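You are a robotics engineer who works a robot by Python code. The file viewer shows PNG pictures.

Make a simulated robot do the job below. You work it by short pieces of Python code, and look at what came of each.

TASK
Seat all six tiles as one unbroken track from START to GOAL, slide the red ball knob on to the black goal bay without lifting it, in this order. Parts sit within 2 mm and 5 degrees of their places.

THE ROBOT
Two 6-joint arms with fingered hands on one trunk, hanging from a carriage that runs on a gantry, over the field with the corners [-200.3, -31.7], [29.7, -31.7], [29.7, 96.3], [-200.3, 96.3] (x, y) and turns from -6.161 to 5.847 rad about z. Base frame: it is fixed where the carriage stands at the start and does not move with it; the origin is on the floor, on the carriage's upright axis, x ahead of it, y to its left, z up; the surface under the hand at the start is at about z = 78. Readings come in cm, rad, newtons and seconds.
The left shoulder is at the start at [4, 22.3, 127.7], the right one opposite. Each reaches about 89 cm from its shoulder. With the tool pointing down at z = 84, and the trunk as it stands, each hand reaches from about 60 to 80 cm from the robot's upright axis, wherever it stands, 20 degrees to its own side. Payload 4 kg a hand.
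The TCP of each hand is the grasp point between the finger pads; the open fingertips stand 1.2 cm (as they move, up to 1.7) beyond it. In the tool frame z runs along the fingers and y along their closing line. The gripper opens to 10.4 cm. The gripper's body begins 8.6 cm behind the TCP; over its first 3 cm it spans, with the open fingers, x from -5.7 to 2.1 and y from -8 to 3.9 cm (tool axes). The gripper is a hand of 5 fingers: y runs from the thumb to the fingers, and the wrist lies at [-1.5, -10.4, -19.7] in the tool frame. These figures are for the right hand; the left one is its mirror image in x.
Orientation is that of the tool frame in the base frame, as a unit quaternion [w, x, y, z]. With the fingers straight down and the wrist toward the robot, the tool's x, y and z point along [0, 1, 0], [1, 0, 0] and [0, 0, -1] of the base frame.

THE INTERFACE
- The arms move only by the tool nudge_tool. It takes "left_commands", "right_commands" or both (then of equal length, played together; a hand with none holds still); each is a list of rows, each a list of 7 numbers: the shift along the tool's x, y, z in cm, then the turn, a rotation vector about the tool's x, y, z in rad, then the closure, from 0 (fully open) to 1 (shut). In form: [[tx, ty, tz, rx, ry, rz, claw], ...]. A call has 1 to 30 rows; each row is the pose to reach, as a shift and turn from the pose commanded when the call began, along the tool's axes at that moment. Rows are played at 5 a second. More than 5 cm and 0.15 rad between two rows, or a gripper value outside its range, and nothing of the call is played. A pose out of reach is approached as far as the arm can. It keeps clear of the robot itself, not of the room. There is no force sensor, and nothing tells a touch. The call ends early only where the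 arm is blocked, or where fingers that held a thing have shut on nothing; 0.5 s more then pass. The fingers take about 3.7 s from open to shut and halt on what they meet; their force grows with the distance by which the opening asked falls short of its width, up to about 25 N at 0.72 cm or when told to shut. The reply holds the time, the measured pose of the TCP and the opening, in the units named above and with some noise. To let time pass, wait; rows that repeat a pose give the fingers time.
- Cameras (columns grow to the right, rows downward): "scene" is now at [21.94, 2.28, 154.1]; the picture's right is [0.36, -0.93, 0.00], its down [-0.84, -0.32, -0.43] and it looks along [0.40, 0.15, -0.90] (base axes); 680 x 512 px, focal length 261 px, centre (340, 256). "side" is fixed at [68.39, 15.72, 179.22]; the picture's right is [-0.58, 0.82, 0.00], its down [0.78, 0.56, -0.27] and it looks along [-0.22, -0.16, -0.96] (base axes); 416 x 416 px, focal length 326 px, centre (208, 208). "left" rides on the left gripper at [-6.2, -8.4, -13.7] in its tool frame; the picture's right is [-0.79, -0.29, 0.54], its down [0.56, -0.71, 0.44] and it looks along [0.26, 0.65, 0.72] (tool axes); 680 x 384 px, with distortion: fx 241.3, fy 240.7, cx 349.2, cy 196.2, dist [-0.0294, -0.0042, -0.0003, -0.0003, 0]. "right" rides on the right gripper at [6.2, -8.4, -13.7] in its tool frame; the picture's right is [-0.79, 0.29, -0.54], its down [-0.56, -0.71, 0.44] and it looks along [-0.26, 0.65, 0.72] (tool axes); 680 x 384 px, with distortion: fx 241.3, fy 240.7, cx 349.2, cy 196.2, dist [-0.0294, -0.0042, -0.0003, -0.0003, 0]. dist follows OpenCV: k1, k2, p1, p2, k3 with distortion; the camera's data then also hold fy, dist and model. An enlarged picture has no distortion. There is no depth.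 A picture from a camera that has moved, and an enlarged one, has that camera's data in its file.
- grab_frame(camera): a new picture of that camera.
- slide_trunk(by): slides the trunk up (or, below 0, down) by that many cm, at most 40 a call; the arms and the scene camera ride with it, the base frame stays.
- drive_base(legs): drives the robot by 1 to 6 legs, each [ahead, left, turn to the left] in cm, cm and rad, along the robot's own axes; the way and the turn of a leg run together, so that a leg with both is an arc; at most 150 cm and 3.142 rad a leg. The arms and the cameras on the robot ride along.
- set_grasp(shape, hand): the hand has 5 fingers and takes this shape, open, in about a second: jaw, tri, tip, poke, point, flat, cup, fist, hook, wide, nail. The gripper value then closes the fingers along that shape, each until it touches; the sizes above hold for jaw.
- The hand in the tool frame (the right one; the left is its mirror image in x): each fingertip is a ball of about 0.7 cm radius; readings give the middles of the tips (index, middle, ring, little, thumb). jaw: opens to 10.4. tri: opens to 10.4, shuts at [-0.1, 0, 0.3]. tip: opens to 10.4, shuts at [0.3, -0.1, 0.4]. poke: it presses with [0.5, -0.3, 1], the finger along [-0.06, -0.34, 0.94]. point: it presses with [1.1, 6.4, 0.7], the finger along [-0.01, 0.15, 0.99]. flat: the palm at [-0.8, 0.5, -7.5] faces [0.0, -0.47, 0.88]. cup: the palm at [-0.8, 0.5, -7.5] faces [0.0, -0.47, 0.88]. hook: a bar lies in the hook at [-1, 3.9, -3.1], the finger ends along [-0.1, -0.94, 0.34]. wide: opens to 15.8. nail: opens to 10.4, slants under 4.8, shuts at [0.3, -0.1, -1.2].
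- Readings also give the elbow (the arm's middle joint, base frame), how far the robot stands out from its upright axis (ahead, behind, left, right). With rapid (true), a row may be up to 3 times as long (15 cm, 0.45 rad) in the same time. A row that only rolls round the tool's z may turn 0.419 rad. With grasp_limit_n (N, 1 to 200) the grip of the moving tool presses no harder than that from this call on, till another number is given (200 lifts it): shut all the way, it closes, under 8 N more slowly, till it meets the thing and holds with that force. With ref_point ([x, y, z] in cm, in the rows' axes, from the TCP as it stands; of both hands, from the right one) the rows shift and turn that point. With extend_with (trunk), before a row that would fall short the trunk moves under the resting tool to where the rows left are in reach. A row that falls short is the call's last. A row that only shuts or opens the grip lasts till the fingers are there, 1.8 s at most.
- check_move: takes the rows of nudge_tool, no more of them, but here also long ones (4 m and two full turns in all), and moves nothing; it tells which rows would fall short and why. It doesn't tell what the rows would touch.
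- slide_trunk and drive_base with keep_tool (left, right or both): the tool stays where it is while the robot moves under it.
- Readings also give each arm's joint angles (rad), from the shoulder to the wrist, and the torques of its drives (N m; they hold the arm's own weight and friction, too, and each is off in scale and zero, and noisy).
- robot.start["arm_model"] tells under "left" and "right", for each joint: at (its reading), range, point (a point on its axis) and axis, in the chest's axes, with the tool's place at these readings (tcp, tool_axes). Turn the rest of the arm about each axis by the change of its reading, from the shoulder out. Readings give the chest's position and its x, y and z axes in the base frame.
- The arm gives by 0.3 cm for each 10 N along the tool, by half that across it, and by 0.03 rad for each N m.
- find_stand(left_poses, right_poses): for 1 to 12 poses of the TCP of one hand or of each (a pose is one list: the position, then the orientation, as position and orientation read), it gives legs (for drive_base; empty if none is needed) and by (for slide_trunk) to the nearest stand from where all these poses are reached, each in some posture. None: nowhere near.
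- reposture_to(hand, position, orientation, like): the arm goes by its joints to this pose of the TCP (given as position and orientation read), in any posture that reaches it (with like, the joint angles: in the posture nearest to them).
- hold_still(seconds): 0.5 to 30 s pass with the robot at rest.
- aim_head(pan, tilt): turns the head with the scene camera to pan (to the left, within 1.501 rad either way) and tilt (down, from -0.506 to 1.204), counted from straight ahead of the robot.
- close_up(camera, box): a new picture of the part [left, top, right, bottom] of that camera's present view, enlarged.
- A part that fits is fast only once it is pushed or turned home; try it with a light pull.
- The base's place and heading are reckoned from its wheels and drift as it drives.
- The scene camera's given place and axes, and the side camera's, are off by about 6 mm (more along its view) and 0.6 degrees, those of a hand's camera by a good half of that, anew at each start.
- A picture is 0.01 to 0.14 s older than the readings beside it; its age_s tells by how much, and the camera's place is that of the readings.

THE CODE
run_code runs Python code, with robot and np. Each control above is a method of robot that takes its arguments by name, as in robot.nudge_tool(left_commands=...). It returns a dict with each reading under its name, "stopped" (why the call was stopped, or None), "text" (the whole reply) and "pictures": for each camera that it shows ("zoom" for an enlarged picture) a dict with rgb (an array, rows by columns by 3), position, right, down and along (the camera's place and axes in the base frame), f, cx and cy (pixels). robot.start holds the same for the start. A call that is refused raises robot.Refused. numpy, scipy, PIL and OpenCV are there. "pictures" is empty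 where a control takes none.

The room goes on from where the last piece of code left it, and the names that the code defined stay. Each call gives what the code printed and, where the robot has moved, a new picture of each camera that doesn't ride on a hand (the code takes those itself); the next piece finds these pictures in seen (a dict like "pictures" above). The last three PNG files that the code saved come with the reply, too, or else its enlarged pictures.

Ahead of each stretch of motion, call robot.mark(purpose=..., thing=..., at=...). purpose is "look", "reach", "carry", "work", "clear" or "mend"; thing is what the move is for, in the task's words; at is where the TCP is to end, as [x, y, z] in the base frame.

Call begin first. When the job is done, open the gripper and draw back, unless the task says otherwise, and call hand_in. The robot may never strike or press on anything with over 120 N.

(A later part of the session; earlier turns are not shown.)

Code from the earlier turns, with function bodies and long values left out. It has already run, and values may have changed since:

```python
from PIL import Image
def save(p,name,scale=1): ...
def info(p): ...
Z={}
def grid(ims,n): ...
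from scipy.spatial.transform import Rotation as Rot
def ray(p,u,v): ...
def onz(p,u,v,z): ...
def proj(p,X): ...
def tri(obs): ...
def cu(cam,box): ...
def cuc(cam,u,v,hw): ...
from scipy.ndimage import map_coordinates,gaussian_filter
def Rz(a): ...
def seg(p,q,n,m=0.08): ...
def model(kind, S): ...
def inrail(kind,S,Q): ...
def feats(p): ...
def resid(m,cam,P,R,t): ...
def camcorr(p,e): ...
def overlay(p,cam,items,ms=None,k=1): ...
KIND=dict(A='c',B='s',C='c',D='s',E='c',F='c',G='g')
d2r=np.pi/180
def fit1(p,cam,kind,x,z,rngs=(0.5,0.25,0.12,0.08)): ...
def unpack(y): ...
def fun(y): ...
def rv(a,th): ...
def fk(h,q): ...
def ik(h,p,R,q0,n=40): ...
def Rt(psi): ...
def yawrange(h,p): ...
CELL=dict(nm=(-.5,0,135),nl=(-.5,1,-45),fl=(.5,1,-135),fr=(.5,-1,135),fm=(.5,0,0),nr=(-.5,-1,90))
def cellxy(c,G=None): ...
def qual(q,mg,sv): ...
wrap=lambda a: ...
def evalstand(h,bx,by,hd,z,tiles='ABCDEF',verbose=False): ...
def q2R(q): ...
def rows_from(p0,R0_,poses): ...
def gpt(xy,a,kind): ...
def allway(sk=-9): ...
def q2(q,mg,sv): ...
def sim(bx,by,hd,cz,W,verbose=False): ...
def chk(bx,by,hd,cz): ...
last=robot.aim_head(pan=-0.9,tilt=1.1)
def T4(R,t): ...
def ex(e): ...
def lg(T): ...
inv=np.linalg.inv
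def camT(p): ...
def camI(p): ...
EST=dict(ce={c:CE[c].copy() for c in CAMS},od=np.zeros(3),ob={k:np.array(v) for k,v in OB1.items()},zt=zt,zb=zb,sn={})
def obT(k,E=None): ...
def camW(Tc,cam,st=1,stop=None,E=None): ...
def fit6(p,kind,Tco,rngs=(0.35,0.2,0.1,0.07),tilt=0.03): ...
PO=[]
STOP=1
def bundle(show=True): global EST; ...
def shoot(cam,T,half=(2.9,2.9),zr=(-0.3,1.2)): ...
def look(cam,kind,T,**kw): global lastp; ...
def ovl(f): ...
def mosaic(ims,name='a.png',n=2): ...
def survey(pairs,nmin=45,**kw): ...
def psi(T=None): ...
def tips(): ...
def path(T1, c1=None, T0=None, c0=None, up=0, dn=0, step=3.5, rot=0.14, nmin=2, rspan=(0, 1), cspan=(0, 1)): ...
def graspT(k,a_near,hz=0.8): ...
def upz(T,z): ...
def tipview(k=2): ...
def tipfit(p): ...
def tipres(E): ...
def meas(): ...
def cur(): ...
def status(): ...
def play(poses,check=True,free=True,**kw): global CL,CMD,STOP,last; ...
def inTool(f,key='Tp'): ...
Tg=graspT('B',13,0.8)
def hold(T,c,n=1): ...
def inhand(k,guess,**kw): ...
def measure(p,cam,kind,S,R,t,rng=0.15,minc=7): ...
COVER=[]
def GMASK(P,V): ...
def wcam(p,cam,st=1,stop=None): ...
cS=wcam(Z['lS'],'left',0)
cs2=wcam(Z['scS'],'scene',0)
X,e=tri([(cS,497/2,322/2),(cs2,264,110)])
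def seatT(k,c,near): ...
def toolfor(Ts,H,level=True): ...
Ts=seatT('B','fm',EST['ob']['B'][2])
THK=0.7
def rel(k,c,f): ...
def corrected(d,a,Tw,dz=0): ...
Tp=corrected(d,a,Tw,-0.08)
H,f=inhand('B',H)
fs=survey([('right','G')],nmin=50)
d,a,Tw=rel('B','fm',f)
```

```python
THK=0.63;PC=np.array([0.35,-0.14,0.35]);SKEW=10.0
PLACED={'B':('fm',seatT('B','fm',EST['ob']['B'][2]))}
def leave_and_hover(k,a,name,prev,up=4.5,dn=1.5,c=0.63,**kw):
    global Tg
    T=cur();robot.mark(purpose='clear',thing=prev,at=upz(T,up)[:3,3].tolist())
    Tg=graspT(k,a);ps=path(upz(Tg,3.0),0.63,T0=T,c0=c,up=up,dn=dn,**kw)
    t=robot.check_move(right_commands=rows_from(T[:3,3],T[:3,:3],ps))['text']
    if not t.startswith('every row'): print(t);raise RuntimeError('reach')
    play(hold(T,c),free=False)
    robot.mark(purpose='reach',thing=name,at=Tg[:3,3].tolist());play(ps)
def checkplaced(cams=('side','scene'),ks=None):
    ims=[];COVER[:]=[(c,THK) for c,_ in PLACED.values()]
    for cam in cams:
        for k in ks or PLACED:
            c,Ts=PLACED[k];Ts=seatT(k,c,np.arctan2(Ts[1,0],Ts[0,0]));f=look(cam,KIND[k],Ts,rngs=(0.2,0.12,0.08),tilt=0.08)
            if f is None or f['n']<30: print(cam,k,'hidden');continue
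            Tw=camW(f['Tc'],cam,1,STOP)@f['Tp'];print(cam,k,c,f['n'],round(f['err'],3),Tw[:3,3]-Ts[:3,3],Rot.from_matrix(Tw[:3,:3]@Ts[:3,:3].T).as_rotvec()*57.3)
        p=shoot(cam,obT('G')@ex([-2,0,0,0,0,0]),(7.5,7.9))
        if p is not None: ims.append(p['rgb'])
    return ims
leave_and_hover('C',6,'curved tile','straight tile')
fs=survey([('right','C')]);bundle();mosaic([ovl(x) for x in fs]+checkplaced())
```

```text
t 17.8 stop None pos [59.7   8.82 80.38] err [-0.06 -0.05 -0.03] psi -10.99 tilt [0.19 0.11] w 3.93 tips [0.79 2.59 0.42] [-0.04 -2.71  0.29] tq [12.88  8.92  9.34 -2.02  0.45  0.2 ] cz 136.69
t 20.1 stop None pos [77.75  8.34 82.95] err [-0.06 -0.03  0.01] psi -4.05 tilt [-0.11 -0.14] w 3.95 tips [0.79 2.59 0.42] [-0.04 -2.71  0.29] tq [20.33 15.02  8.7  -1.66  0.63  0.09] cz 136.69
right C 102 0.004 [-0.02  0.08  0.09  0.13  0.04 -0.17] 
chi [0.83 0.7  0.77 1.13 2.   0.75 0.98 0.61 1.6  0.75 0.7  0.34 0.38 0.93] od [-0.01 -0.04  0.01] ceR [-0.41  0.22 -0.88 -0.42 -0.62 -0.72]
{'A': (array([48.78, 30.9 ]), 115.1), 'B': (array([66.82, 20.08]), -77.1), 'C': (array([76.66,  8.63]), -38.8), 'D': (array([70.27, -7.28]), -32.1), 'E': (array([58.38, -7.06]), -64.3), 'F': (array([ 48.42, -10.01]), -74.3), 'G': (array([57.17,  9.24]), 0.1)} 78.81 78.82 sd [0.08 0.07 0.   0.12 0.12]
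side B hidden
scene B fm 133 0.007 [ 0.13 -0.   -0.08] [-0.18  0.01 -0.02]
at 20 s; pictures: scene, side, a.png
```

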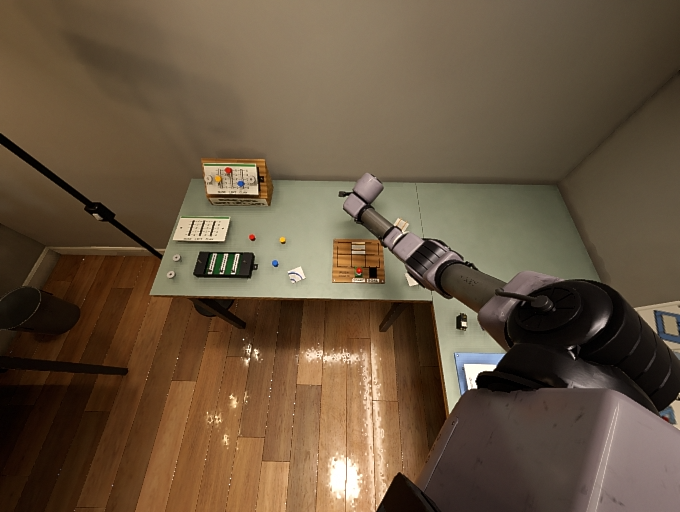

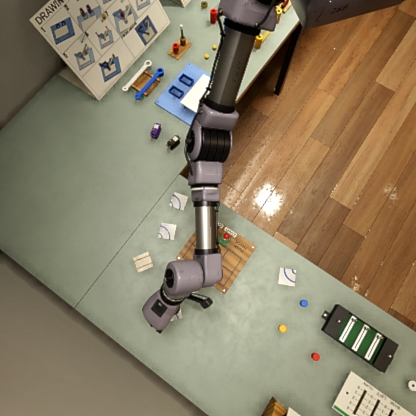

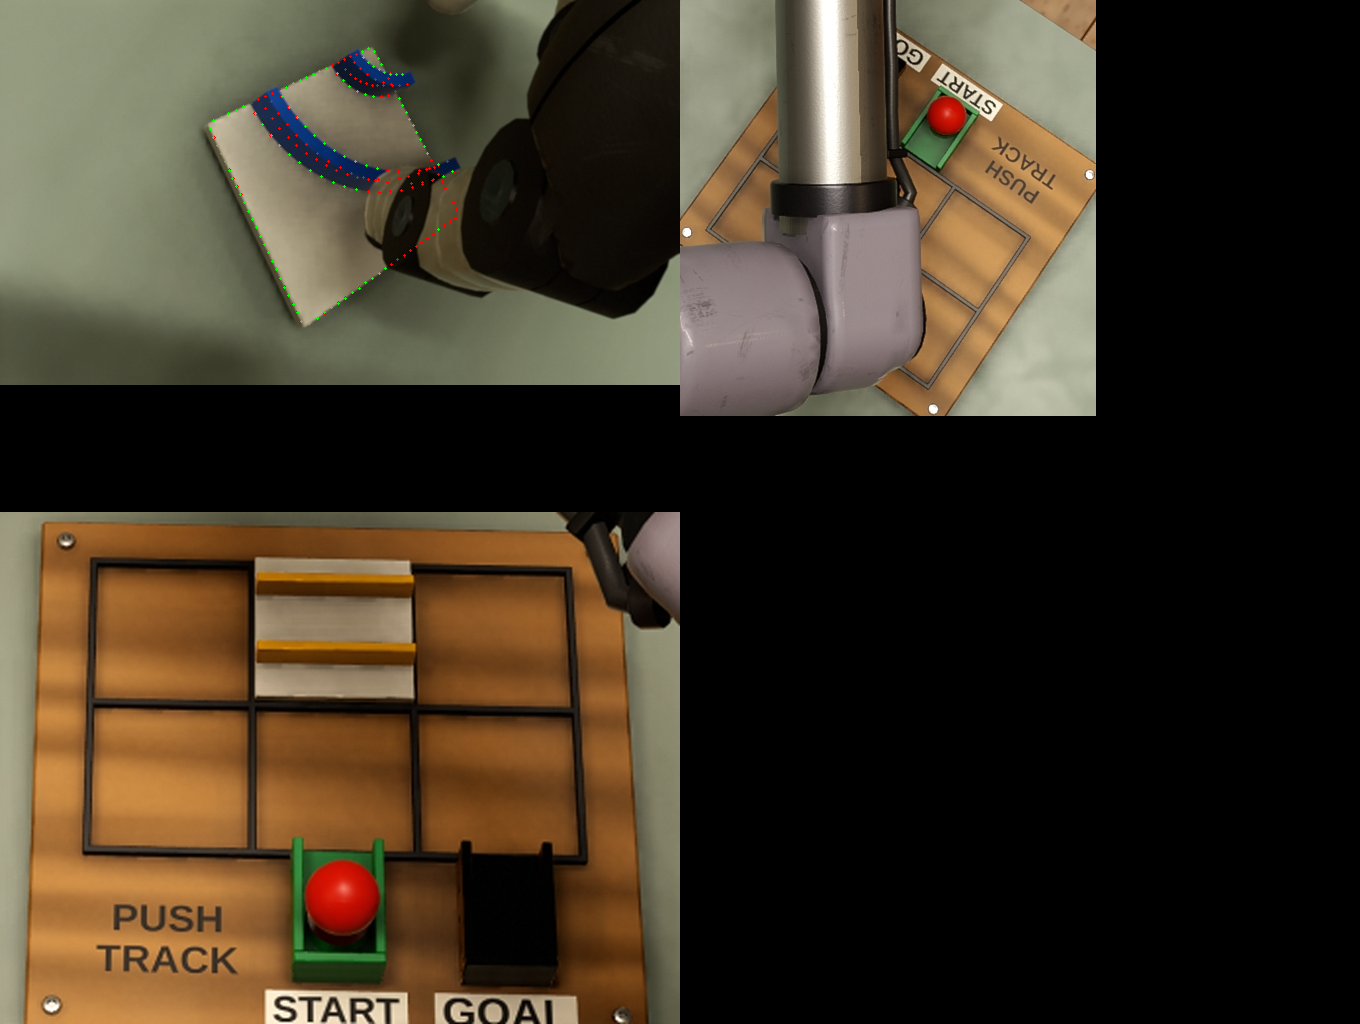

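```python
def grasp(k,a):
    global Tg,H,f
    Tg=graspT(k,a,0.8);o=PO[-1] if PO[-1]['ob']==k else [o for o in PO if o['ob']==k][-1]
    dl=(cur()@inTool(o))[:3,3]-obT(k)[:3,3];print('local',dl);Tg[:2,3]+=0.6*dl[:2];assert np.abs(dl).max()<0.4
    play(path(Tg,step=1.5)+hold(Tg,1.0),free=False)
    H,f=inhand(k,inv(Tg)@obT(k));assert 1.9<last['right_width']<3.0 and f['n']>35
def carry(k,c,name,off=(0,0),up=3.5,dn=1.0,hv=2.0,**kw):
    global Ts,Tp,H,f,fs,d,a,Tw
    Ts=seatT(k,c,EST['ob'][k][2]);Tp=toolfor(Ts,H)
    robot.mark(purpose='carry',thing=name,at=Tp[:3,3].tolist());Th=upz(Tp,hv);Th[:2,3]+=off
    play(path(Th,up=up,dn=dn,step=2.8,**kw))
    H,f=inhand(k,H);COVER[:]=[(c_,THK) for c_,_ in PLACED.values()]+[(c,THK+hv)]
    fs=survey([('right','G')],nmin=45);bundle();d,a,Tw=rel(k,c,f)
grasp('C',6);f0=f
carry('C','fr','curved tile',off=(0,-0.15));checkplaced(('right',))
mosaic([ovl(f0),ovl(f)]+[ovl(x) for x in fs])
```

```text
local [0.04 0.04 0.01]
t 22.6 stop None pos [77.93  8.25 79.95] err [ 0.08 -0.16 -0.01] psi -3.99 tilt [-0.01 -0.22] w 2.36 tips [0.76 1.69 0.45] [-0.07 -2.05  0.26] tq [22.15 13.48  8.09 -1.56  0.71  0.13] cz 136.69
in hand n 78 err 0.005 moved [ 0.07  0.01  0.02 -0.23 -0.07  2.61] sd [0.03 0.01 0.05 0.72 0.4  0.35] at [ 0.11 -1.14  1.13] tilt [0.08 0.22]
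t 26.9 stop None pos [59.09  5.05 82.57] err [-0.07 -0.05 -0.01] psi 122.48 tilt [0.23 0.14] w 2.26 tips [0.76 1.69 0.45] [-0.06 -1.94  0.32] tq [14.68 18.61  7.07 -0.06  0.36  0.31] cz 136.69
in hand n 50 err 0.011 moved [-0.2   0.01  0.13  5.1   1.23 -0.15] sd [0.04 0.02 0.05 0.83 0.66 0.36] at [ 0.23 -1.29  1.  ] tilt [4.8  1.12]
right G 80 0.006 [-0.06  0.03 -0.1  -0.07  0.32  0.12] 
chi [0.7  0.77 1.13 2.   0.75 0.98 0.62 1.59 0.76 0.7  0.28 0.31 0.98 1.16] od [-0.01 -0.03  0.01] ceR [-0.42  0.26 -0.98 -0.42 -0.51 -0.72]
{'A': (array([48.76, 30.9 ]), 115.1), 'B': (array([66.8 , 20.08]), -77.1), 'C': (array([76.64,  8.63]), -38.8), 'D': (array([70.25, -7.28]), -32.1), 'E': (array([58.36, -7.06]), -64.3), 'F': (array([ 48.4 , -10.01]), -74.3), 'G': (array([57.15,  9.24]), 0.1)} 78.81 78.83 sd [0.04 0.04 0.   0.1  0.1 ]
tile - seat [-0.03 -0.41  2.19] deg [-1.    4.57 -0.22]
right B hidden
at 27 s; pictures: scene, side, a.png
```

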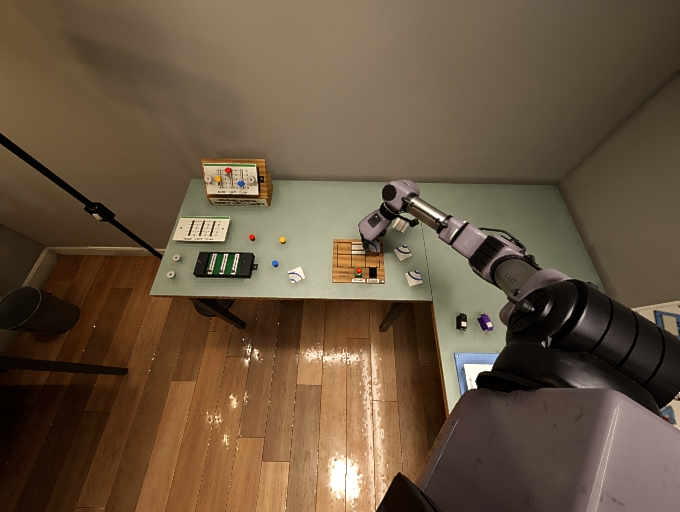

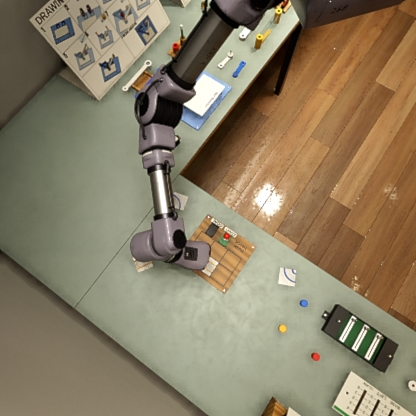

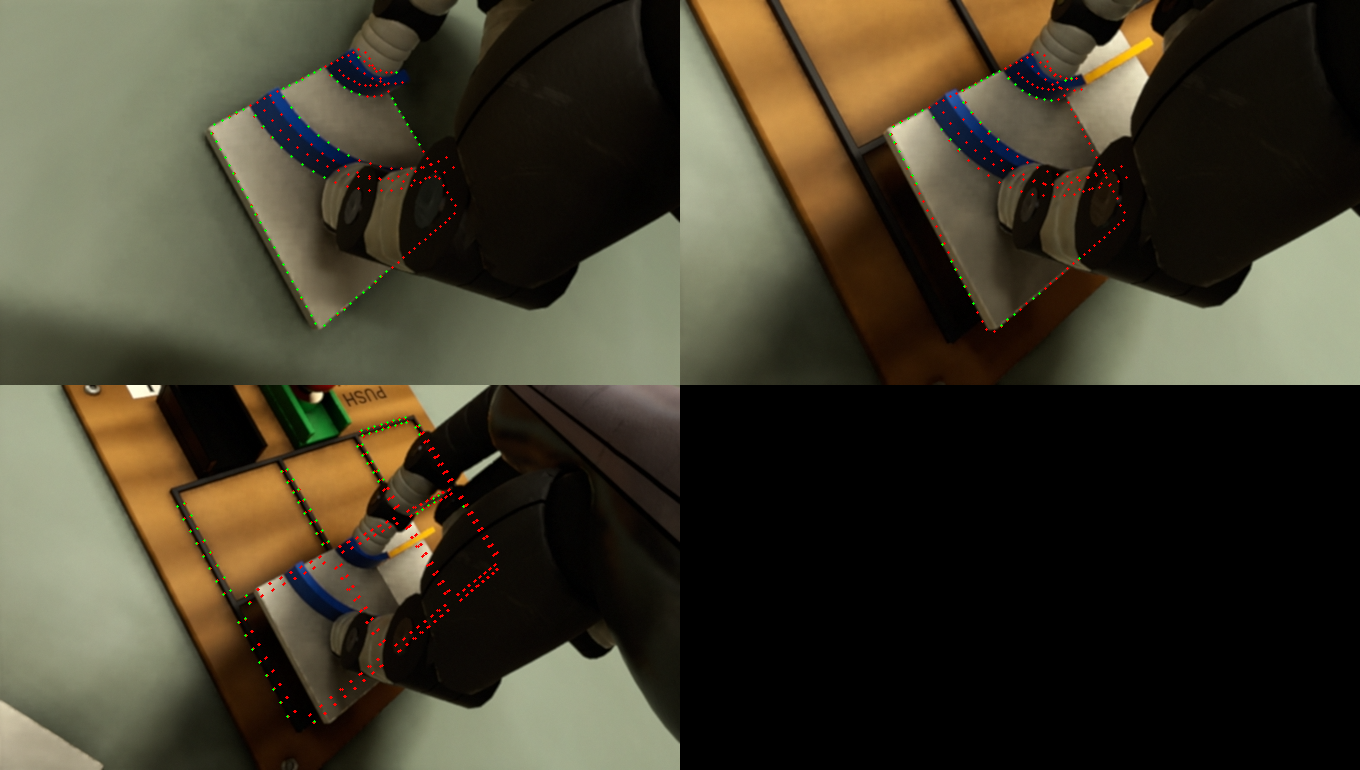

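```python
_measure=measure;NOSIDE=True
def measure(p,cam,kind,S,R,t,rng=0.15,minc=7):
    m=_measure(p,cam,kind,S,R,t,rng,minc)
    if NOSIDE and kind!='g' and len(m):
        P,T,N,lab=model(kind,S);V=(np.array(cam['position'])-t)@R-P;V/=np.linalg.norm(V,axis=1)[:,None];i=m[:,0].astype(int)
        m=m[~((lab[i]==0)&((V*N).sum(1)[i]>0.03))]
    return m
H0=inTool(f0)
g0=fit6(f0['p'],'c',f0['Tp'],(0.12,0.08),0.1);print('refit at grasp',lg(inv(f0['Tp'])@g0['Tp'])*[1,1,1,57,57,57],g0['n'])
H,f=inhand('C',H0,rngs=(0.2,0.12,0.07));d,a,Tw=rel('C','fr',f)
Image.fromarray(overlay(f['p'],camI(f['p']),[('c',f['Tp'][:3,:3],f['Tp'][:3,3])],[f['m']],2)).save('a.png')
ims=[]
for cam in('scene','side'):
    g=look(cam,'c',Tw,rngs=(0.25,0.12,0.08),tilt=0.1)
    if g: print(cam,g['n'],lg(inv(Tw)@camW(g['Tc'],cam)@g['Tp'])*[1,1,1,57,57,57]);ims.append(ovl(g))
    else: ims.append(lastp['rgb'])
mosaic(ims,'b.png')
```

```text
refit at grasp [ 0.02 -0.   -0.02  0.18  0.1   0.02] 54
in hand n 41 err 0.006 moved [-0.    0.03 -0.04  0.4   0.4  -0.12] sd [0.04 0.01 0.06 0.94 0.67 0.4 ] at [ 0.13 -1.14  1.14] tilt [0.1  0.27]
tile - seat [-0.05 -0.21  2.03] deg [-0.17 -0.13 -0.19]
scene 40 [ 0.03 -0.01  0.05 -1.18 -1.19 -0.57]
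at 27 s; pictures: a.png, b.png
```

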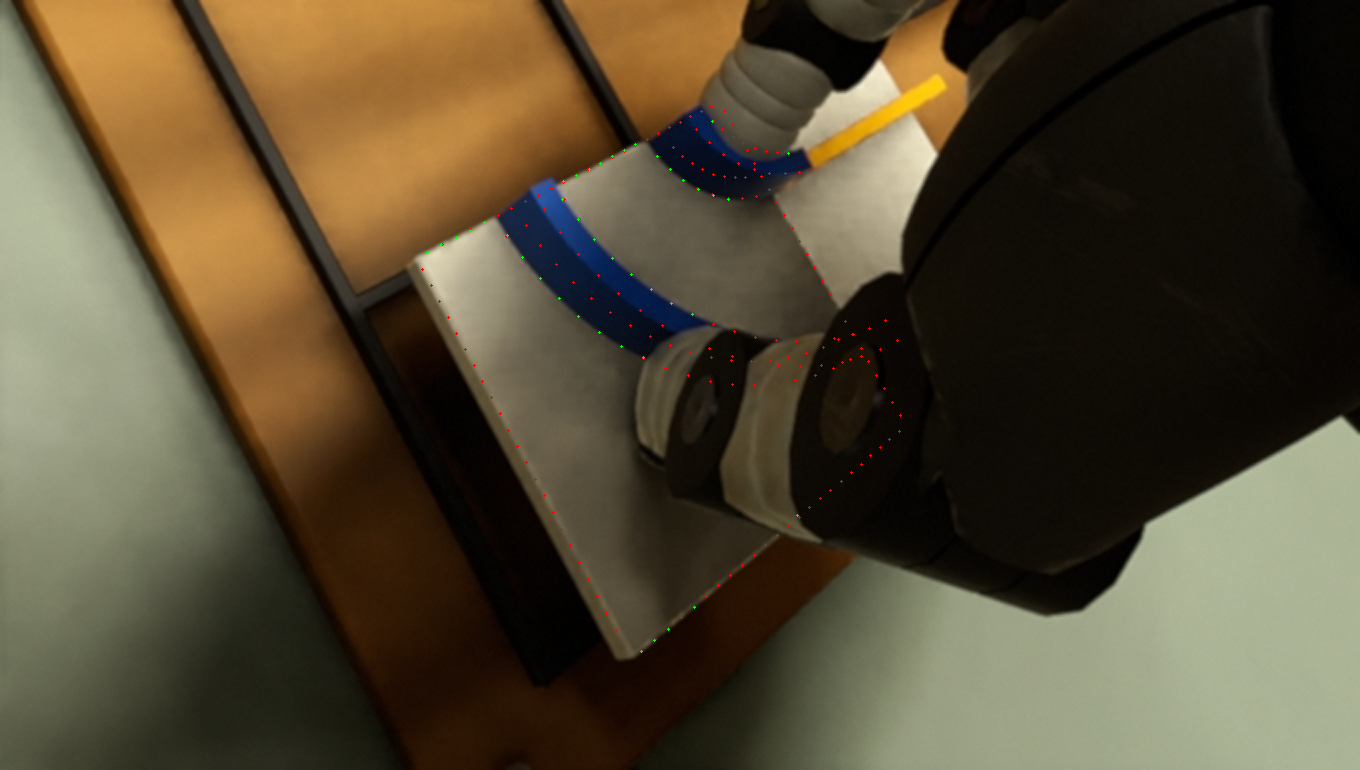

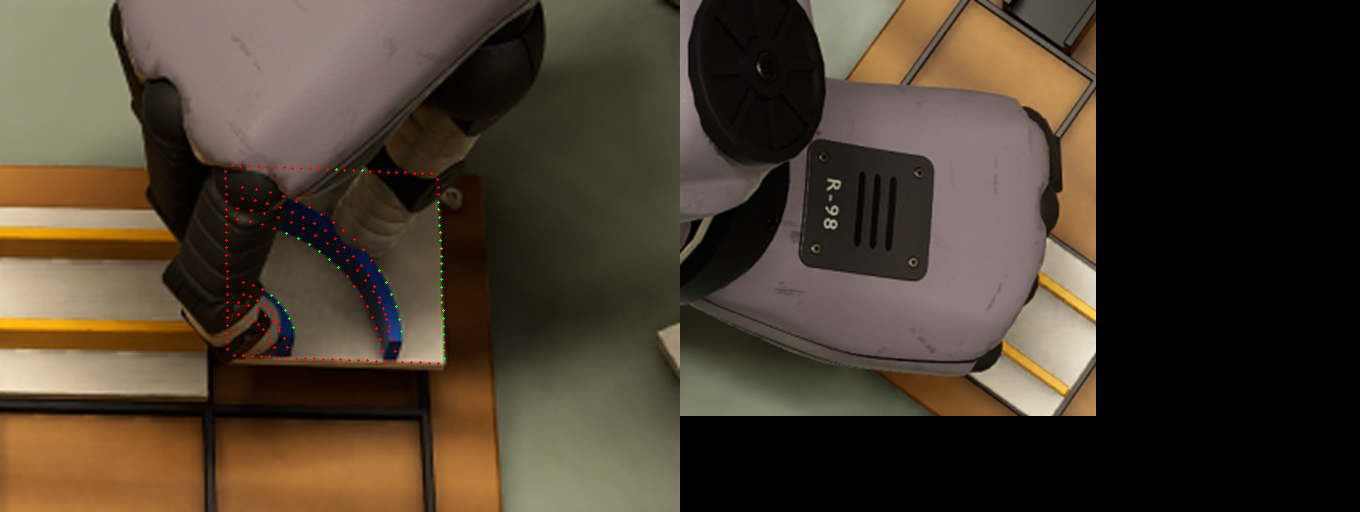

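```python
def seat(k,c,off=(0,0),press=0.15):
    global H,f,fs,d,a,Tw
    assert np.abs(d[:2]).max()<0.5 and np.abs(a).max()<0.06
    T0=cur();T1=corrected(d,a,Tw);T1[:2,3]+=off;h=T0[2,3]-T1[2,3];ps=[]
    for z,w in((h-.3,.3),(h*.5+.1,.7),(0.6,1),(0.3,1),(0.05,1),(-press,1)):
        p=T0[:3,3]+(T1[:3,3]-T0[:3,3])*w;p[2]=T1[2,3]+z;ps.append((p,T1[:3,:3],1.0))
    play(ps,free=False)
    H,f=inhand(k,H,rngs=(0.2,0.12,0.07));COVER[-1]=(c,THK)
    fs=survey([('right','G')],nmin=45,rngs=(0.2,0.12,0.07));bundle(False);d,a,Tw=rel(k,c,f)
    mosaic([ovl(f)]+[ovl(x) for x in fs]+[shoot(cam,Tw,(4.5,4.5))['rgb'] for cam in('scene','side')])
seat('C','fr',(0.02,-0.02))
```

```text
t 28.3 stop None pos [59.29  5.18 80.53] err [ 0.09 -0.1   0.13] psi 122.89 tilt [0.08 0.15] w 2.24 tips [0.76 1.69 0.45] [-0.06 -1.94  0.32] tq [14.45 17.26  5.97 -0.46  0.61  0.03] cz 136.7
in hand n 53 err 0.003 moved [-0.05  0.03  0.06  0.25  0.14 -0.7 ] sd [0.04 0.01 0.05 0.74 0.42 0.37] at [ 0.19 -1.17  1.09] tilt [0.35 0.41]
right G 82 0.007 [ 0.15 -0.1  -0.08 -0.01 -0.01 -0.12] 
tile - seat [ 0.02 -0.05  0.01] deg [-0.22  0.38 -0.45]
at 28 s; pictures: scene, side, a.png
```

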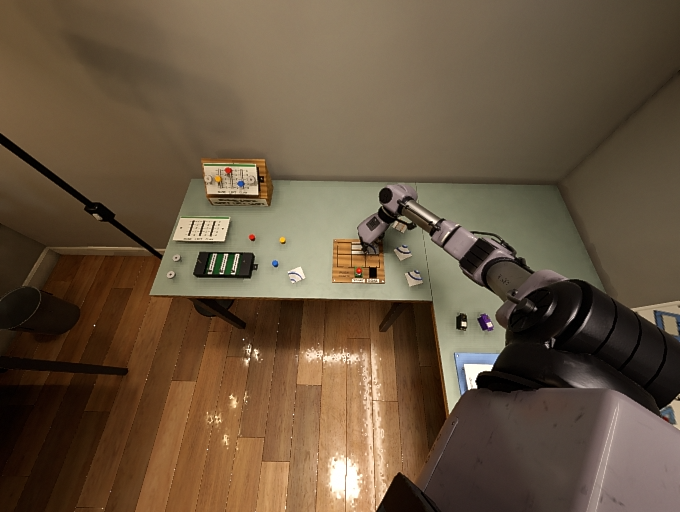

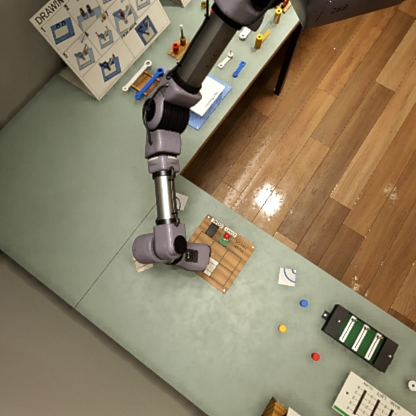

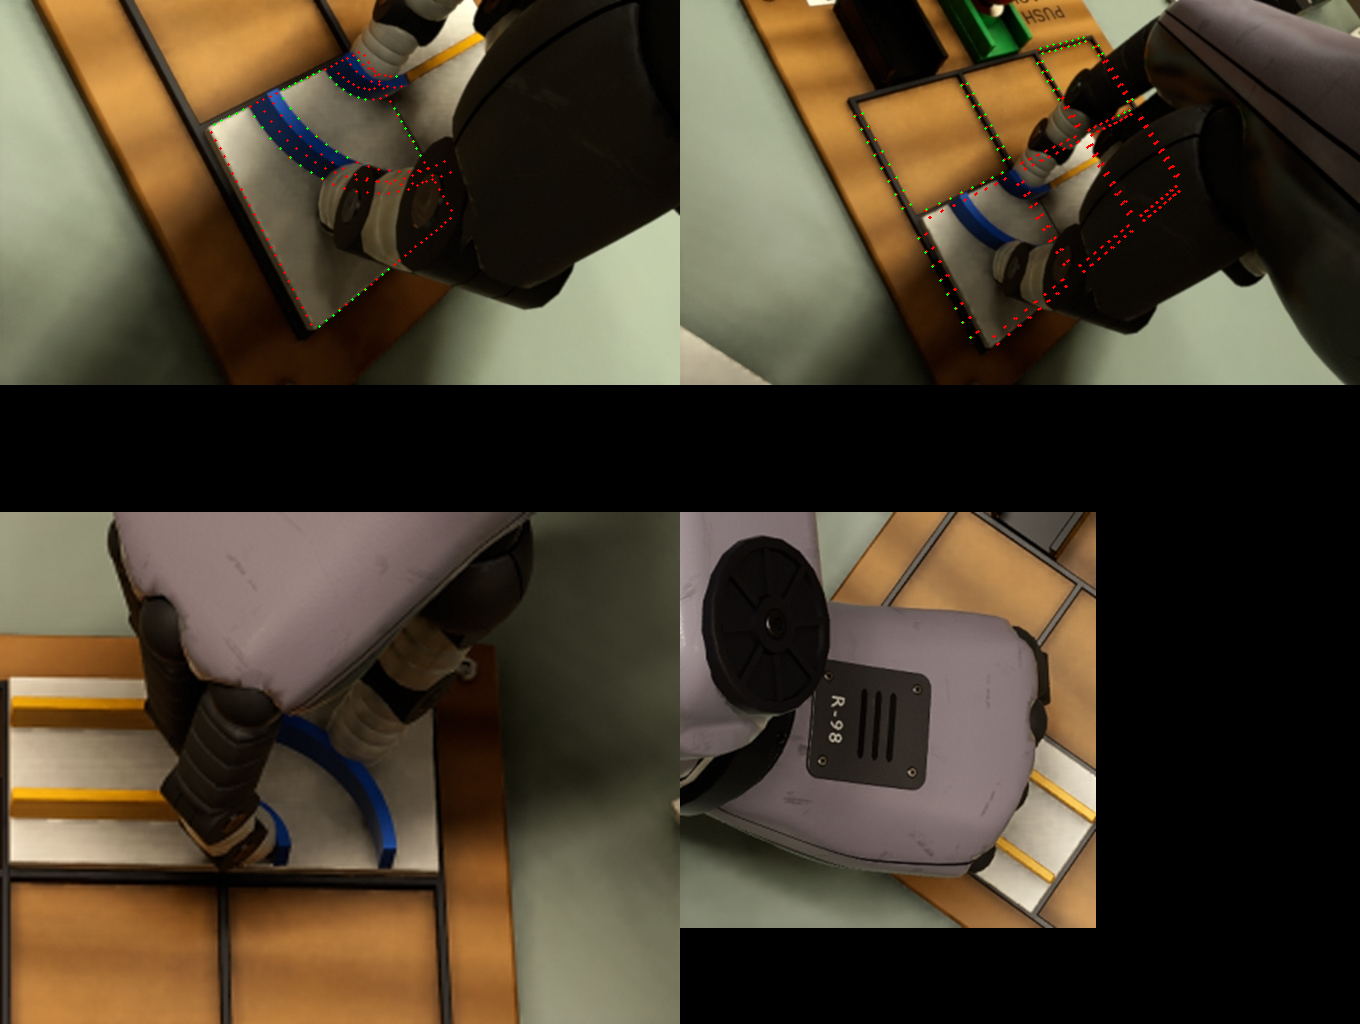

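```python
PLACED['C']=('fr',Ts)
leave_and_hover('E',161,'curved tile','curved tile',up=4.0,dn=1.0)
fs=survey([('right','E'),('right','F')],nmin=40);bundle();mosaic([ovl(x) for x in fs]+checkplaced())
```

```text
t 30.0 stop None pos [59.26  5.21 80.54] err [ 0.06 -0.07  0.14] psi 122.86 tilt [0.1  0.01] w 4.51 tips [0.76 2.79 0.39] [ 0.   -3.1   0.28] tq [12.4  18.13  6.45 -0.47  0.3   0.14] cz 136.69
t 32.1 stop None pos [59.49 -7.08 82.91] err [ 0.05 -0.03 -0.01] psi 150.92 tilt [0.02 0.06] w 3.57 tips [0.82 2.5  0.39] [ 0.03 -2.74  0.38] tq [11.11 22.39  5.66 -0.27 -0.1   0.12] cz 136.69
right E 81 0.004 [ 0.01 -0.13 -0.02 -0.04 -0.59  0.06] 
right F 100 0.006 [-0.02 -0.2  -0.1   0.17 -0.11 -0.1 ] 
chi [2.   0.75 1.01 0.59 1.58 0.73 0.71 0.26 0.25 1.04 1.26 0.49 1.19 1.39] od [-0.02 -0.04  0.01] ceR [-0.41  0.3  -0.87 -0.32 -0.36 -0.75]
{'A': (array([48.8 , 30.88]), 115.0), 'B': (array([66.83, 20.06]), -77.2), 'C': (array([76.66,  8.6 ]), -38.9), 'D': (array([70.27, -7.31]), -32.1), 'E': (array([58.37, -7.09]), -64.3), 'F': (array([ 48.41, -10.03]), -74.3), 'G': (array([57.18,  9.21]), 0.1)} 78.78 78.8 sd [0.03 0.03 0.   0.1  0.1 ]
side B fm 120 0.003 [-0.02  0.   -0.  ] [ 1.41 -0.38  0.64]
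side C fr 95 0.003 [ 0.08 -0.    0.28] [ 1.02 -0.38 -0.02]
scene B fm 95 0.004 [ 0.48 -0.11 -0.88] [ 0.53 -0.57  0.81]
scene C fr 98 0.007 [ 0.08 -0.06 -0.03] [0.07 0.78 0.04]
at 32 s; pictures: scene, side, a.png
```

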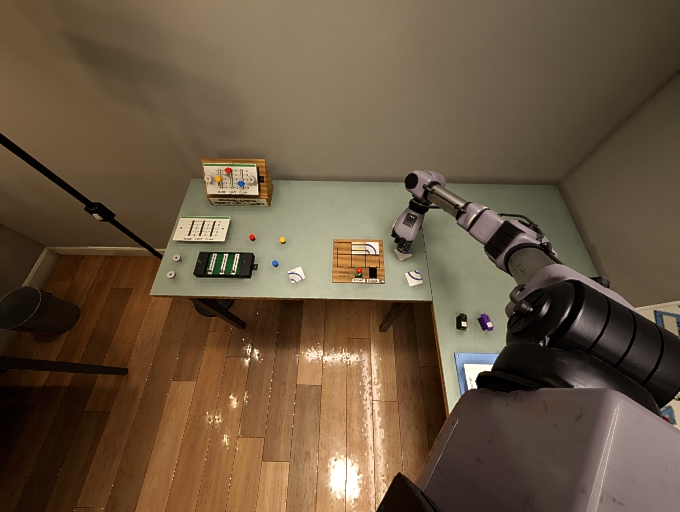

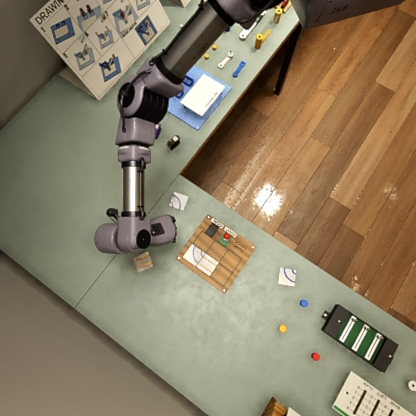

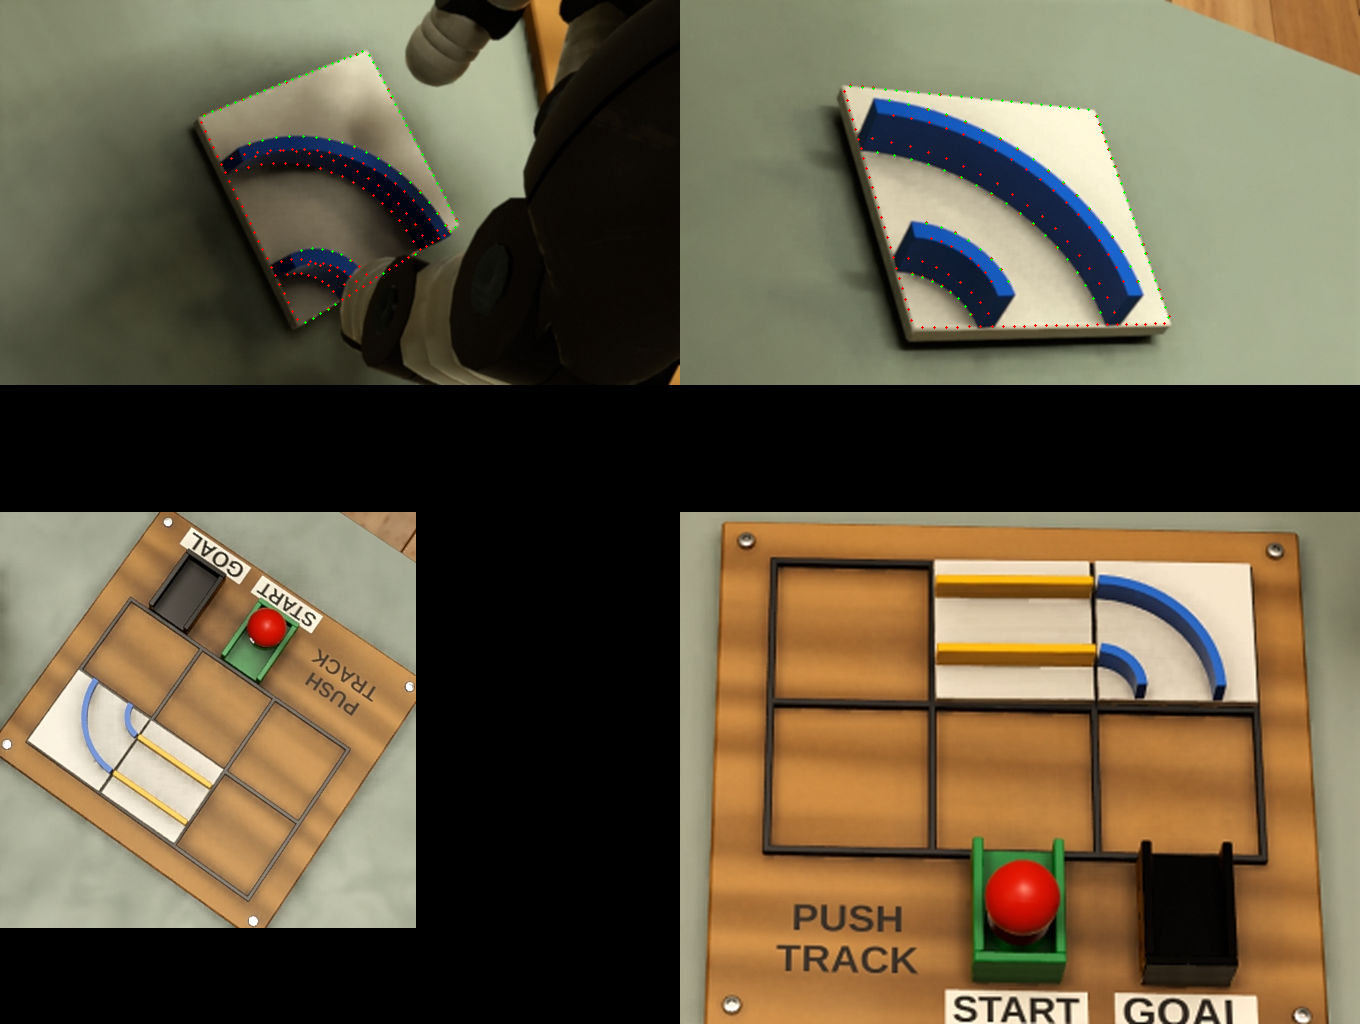

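```python
grasp('E',161);f0=f
carry('E','nl','curved tile',off=(0,0.05),hv=1.8)
mosaic([ovl(f0),ovl(f)]+[ovl(x) for x in fs]+[shoot('scene',Tw,(4.5,4.5))['rgb']])
```

```text
local [-0.05  0.03 -0.05]
t 34.7 stop None pos [59.49 -7.01 79.92] err [ 0.1   0.03 -0.01] psi 150.86 tilt [ 0.04 -0.13] w 2.13 tips [0.73 1.7  0.43] [-0.05 -1.89  0.3 ] tq [11.83 21.32  5.26 -0.35 -0.09  0.19] cz 136.68
in hand n 53 err 0.006 moved [-0.26 -0.08 -0.14 -0.21 -0.37  2.64] sd [0.06 0.02 0.07 0.62 0.59 0.28] at [0.45 1.12 1.29] tilt [0.02 0.42]
t 37.4 stop None pos [55.77 13.6  82.46] err [ 0.12  0.04 -0.06] psi 122.46 tilt [-0.27 -0.31] w 2.14 tips [0.73 1.7  0.43] [-0.05 -1.89  0.3 ] tq [16.35 14.03  8.24 -0.12  0.47  0.06] cz 136.69
in hand n 57 err 0.003 moved [ 0.03  0.    0.04  0.79  1.99 -1.27] sd [0.05 0.02 0.07 0.7  0.8  0.3 ] at [0.47 1.09 1.25] tilt [-0.51 -1.53]
right G 80 0.01 [ 0.1  -0.01 -0.09  0.15  0.31 -0.02] 
chi [0.76 1.01 0.55 1.58 0.74 0.74 0.21 0.21 1.09 1.21 0.46 1.21 1.45 0.84] od [-0.02 -0.04  0.01] ceR [-0.44  0.24 -0.83 -0.4  -0.31 -0.73]
{'A': (array([48.81, 30.89]), 115.0), 'B': (array([66.84, 20.06]), -77.2), 'C': (array([76.67,  8.6 ]), -38.9), 'D': (array([70.28, -7.31]), -32.1), 'E': (array([58.38, -7.08]), -64.3), 'F': (array([ 48.42, -10.02]), -74.3), 'G': (array([57.19,  9.22]), 0.1)} 78.77 78.79 sd [0.03 0.03 0.   0.1  0.1 ]
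tile - seat [ 0.06 -0.03  1.82] deg [ 1.35 -0.28 -1.3 ]
at 37 s; pictures: scene, side, a.png
```

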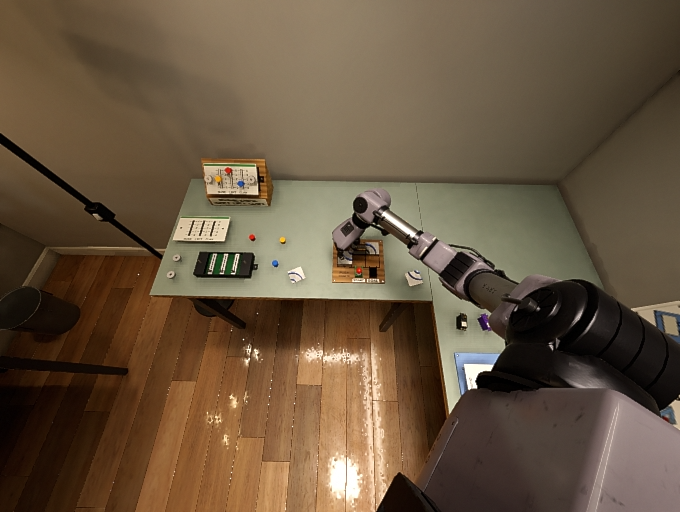

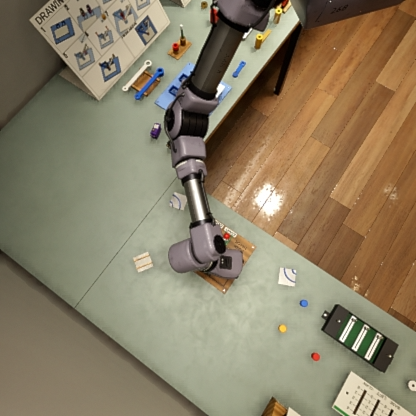

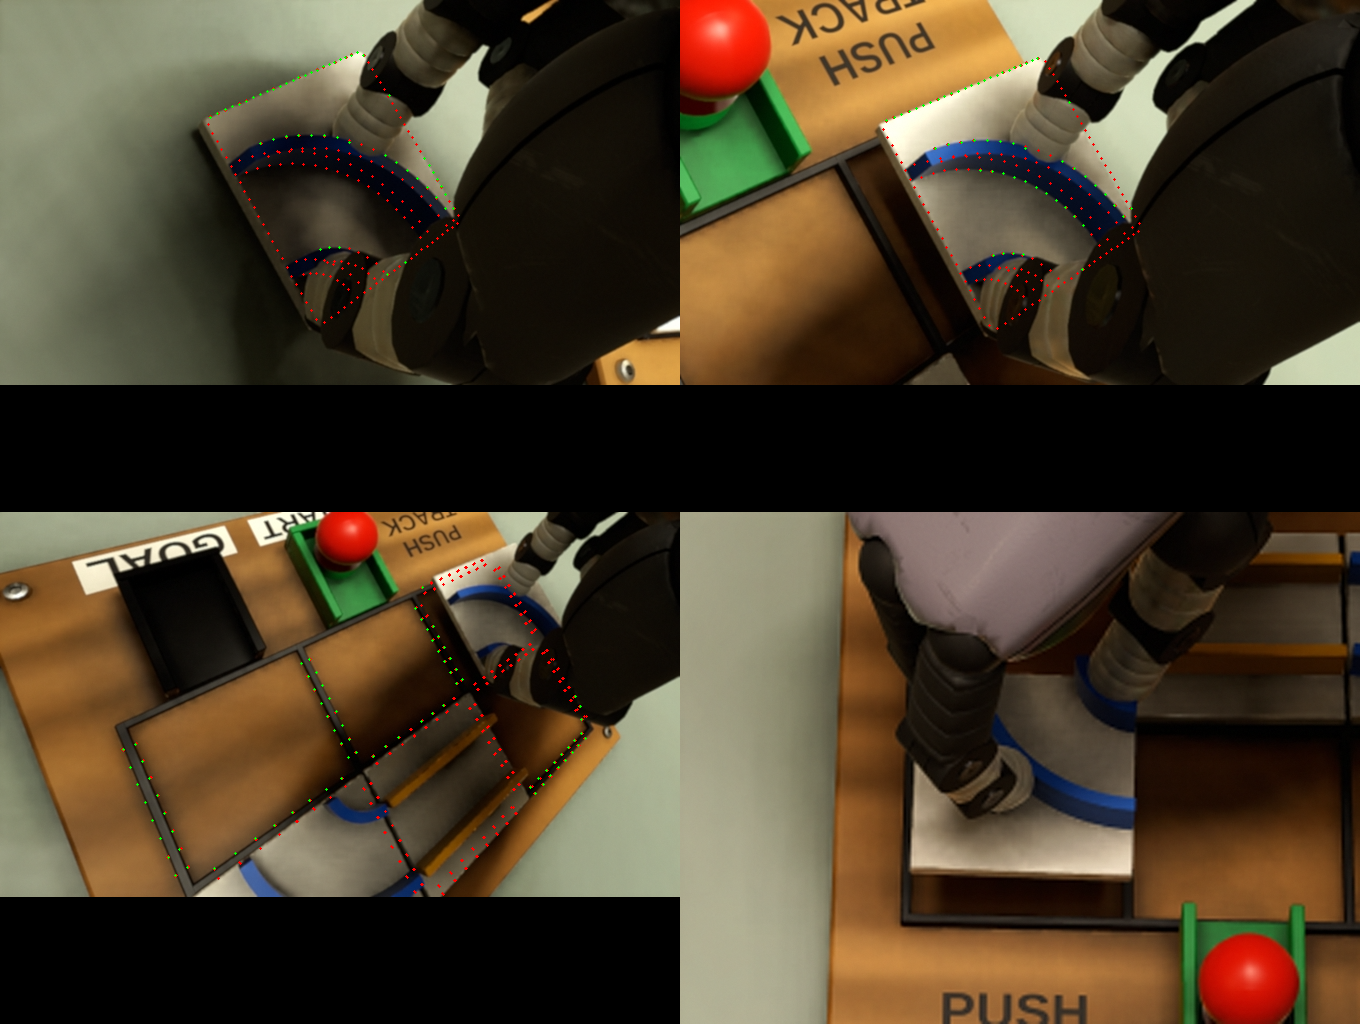

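```python
seat('E','nl',(-0.01,0.02))
```

```text
t 38.9 stop None pos [55.7  13.57 80.82] err [ 0.07 -0.08  0.29] psi 123.58 tilt [-0.12 -0.43] w 2.14 tips [0.69 1.8  0.47] [ 0.12 -1.91  0.34] tq [14.19 12.48  6.54 -0.73  0.95 -0.06] cz 136.71
in hand n 65 err 0.003 moved [ 0.04 -0.07  0.04 -0.55 -2.64 -2.76] sd [0.06 0.02 0.07 0.6  0.59 0.29] at [0.55 1.09 1.21] tilt [0.13 1.09]
right G 69 0.01 [ 0.04  0.08 -0.11  0.06  0.52  0.05] 
tile - seat [-0.03 -0.04  0.18] deg [-1.46  0.12 -2.93]
at 39 s; pictures: scene, side, a.png
```

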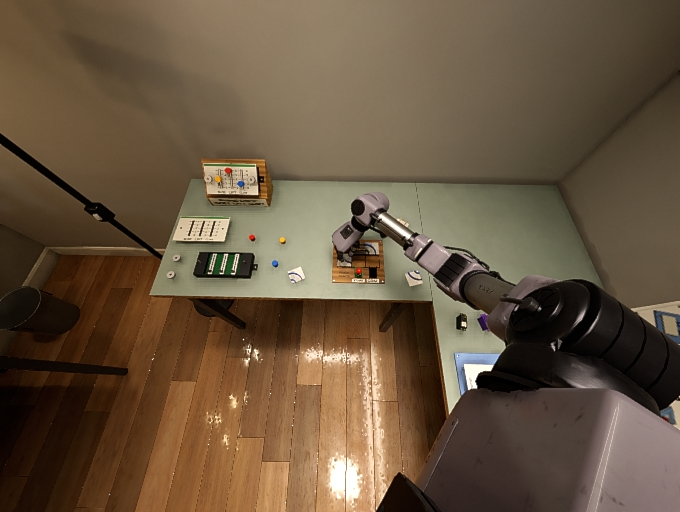

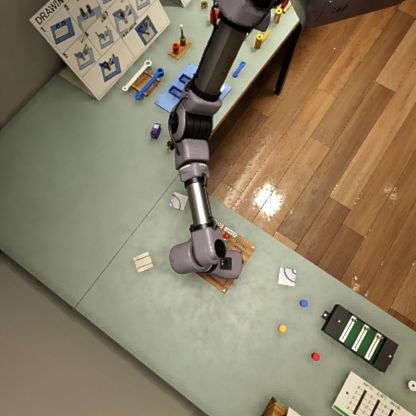

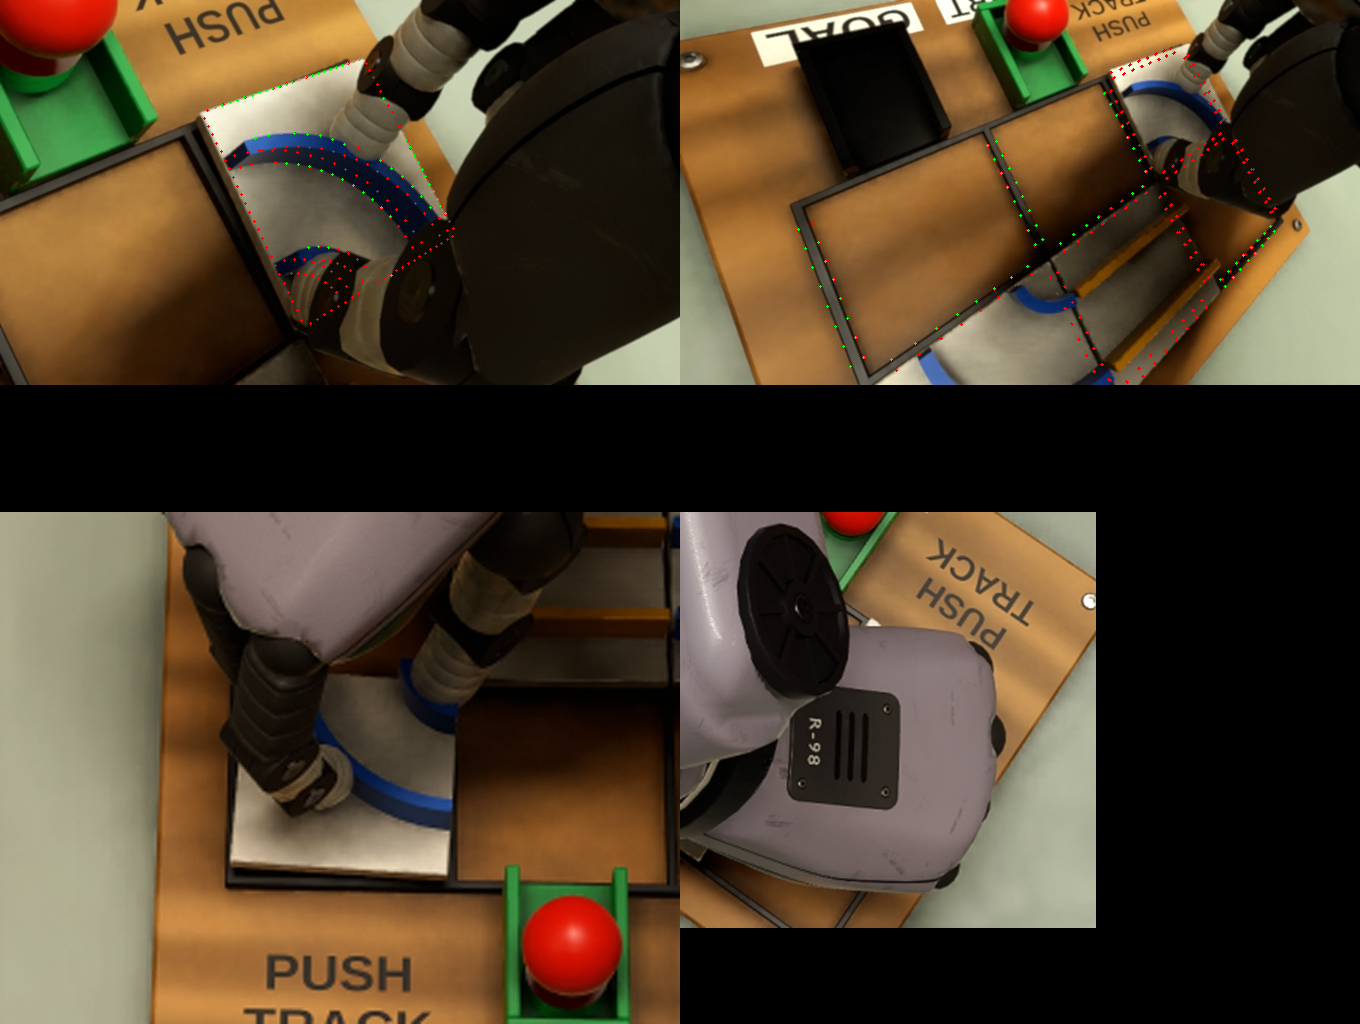

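```python
def remeasure(k,c):
    global H,f,fs,d,a,Tw
    H,f=inhand(k,H,rngs=(0.25,0.12,0.07))
    fs=survey([('right','G')],nmin=45,rngs=(0.2,0.12,0.07));bundle(False);d,a,Tw=rel(k,c,f)
    mosaic([ovl(f),shoot('scene',Tw,(4.5,4.5))['rgb']])
T1=corrected(d,a*0.8,Tw);T1[2,3]=cur()[2,3]+0.35
robot.mark(purpose='mend',thing='curved tile',at=T1[:3,3].tolist())
play([(upz(cur(),0.3)[:3,3],cur()[:3,:3],1.0)]+hold(T1,1.0),free=False);remeasure('E','nl')
```

```text
t 39.7 stop None pos [55.68 13.76 80.92] err [-0.    0.03  0.04] psi 126.19 tilt [-0.16 -0.17] w 2.15 tips [0.69 1.8  0.47] [ 0.03 -1.92  0.33] tq [17.5  13.28  7.43 -0.09  0.25  0.27] cz 136.68
in hand n 67 err 0.003 moved [-0.08  0.02 -0.08  0.35  1.17  1.9 ] sd [0.05 0.02 0.07 0.57 0.59 0.27] at [0.49 1.14 1.29] tilt [-0.25 -0.08]
right G 70 0.01 [-0.07  0.05 -0.   -0.04  0.62 -0.01] 
tile - seat [-0.06  0.12  0.18] deg [-0.01 -0.17  1.56]
at 40 s; pictures: scene, side, a.png
```

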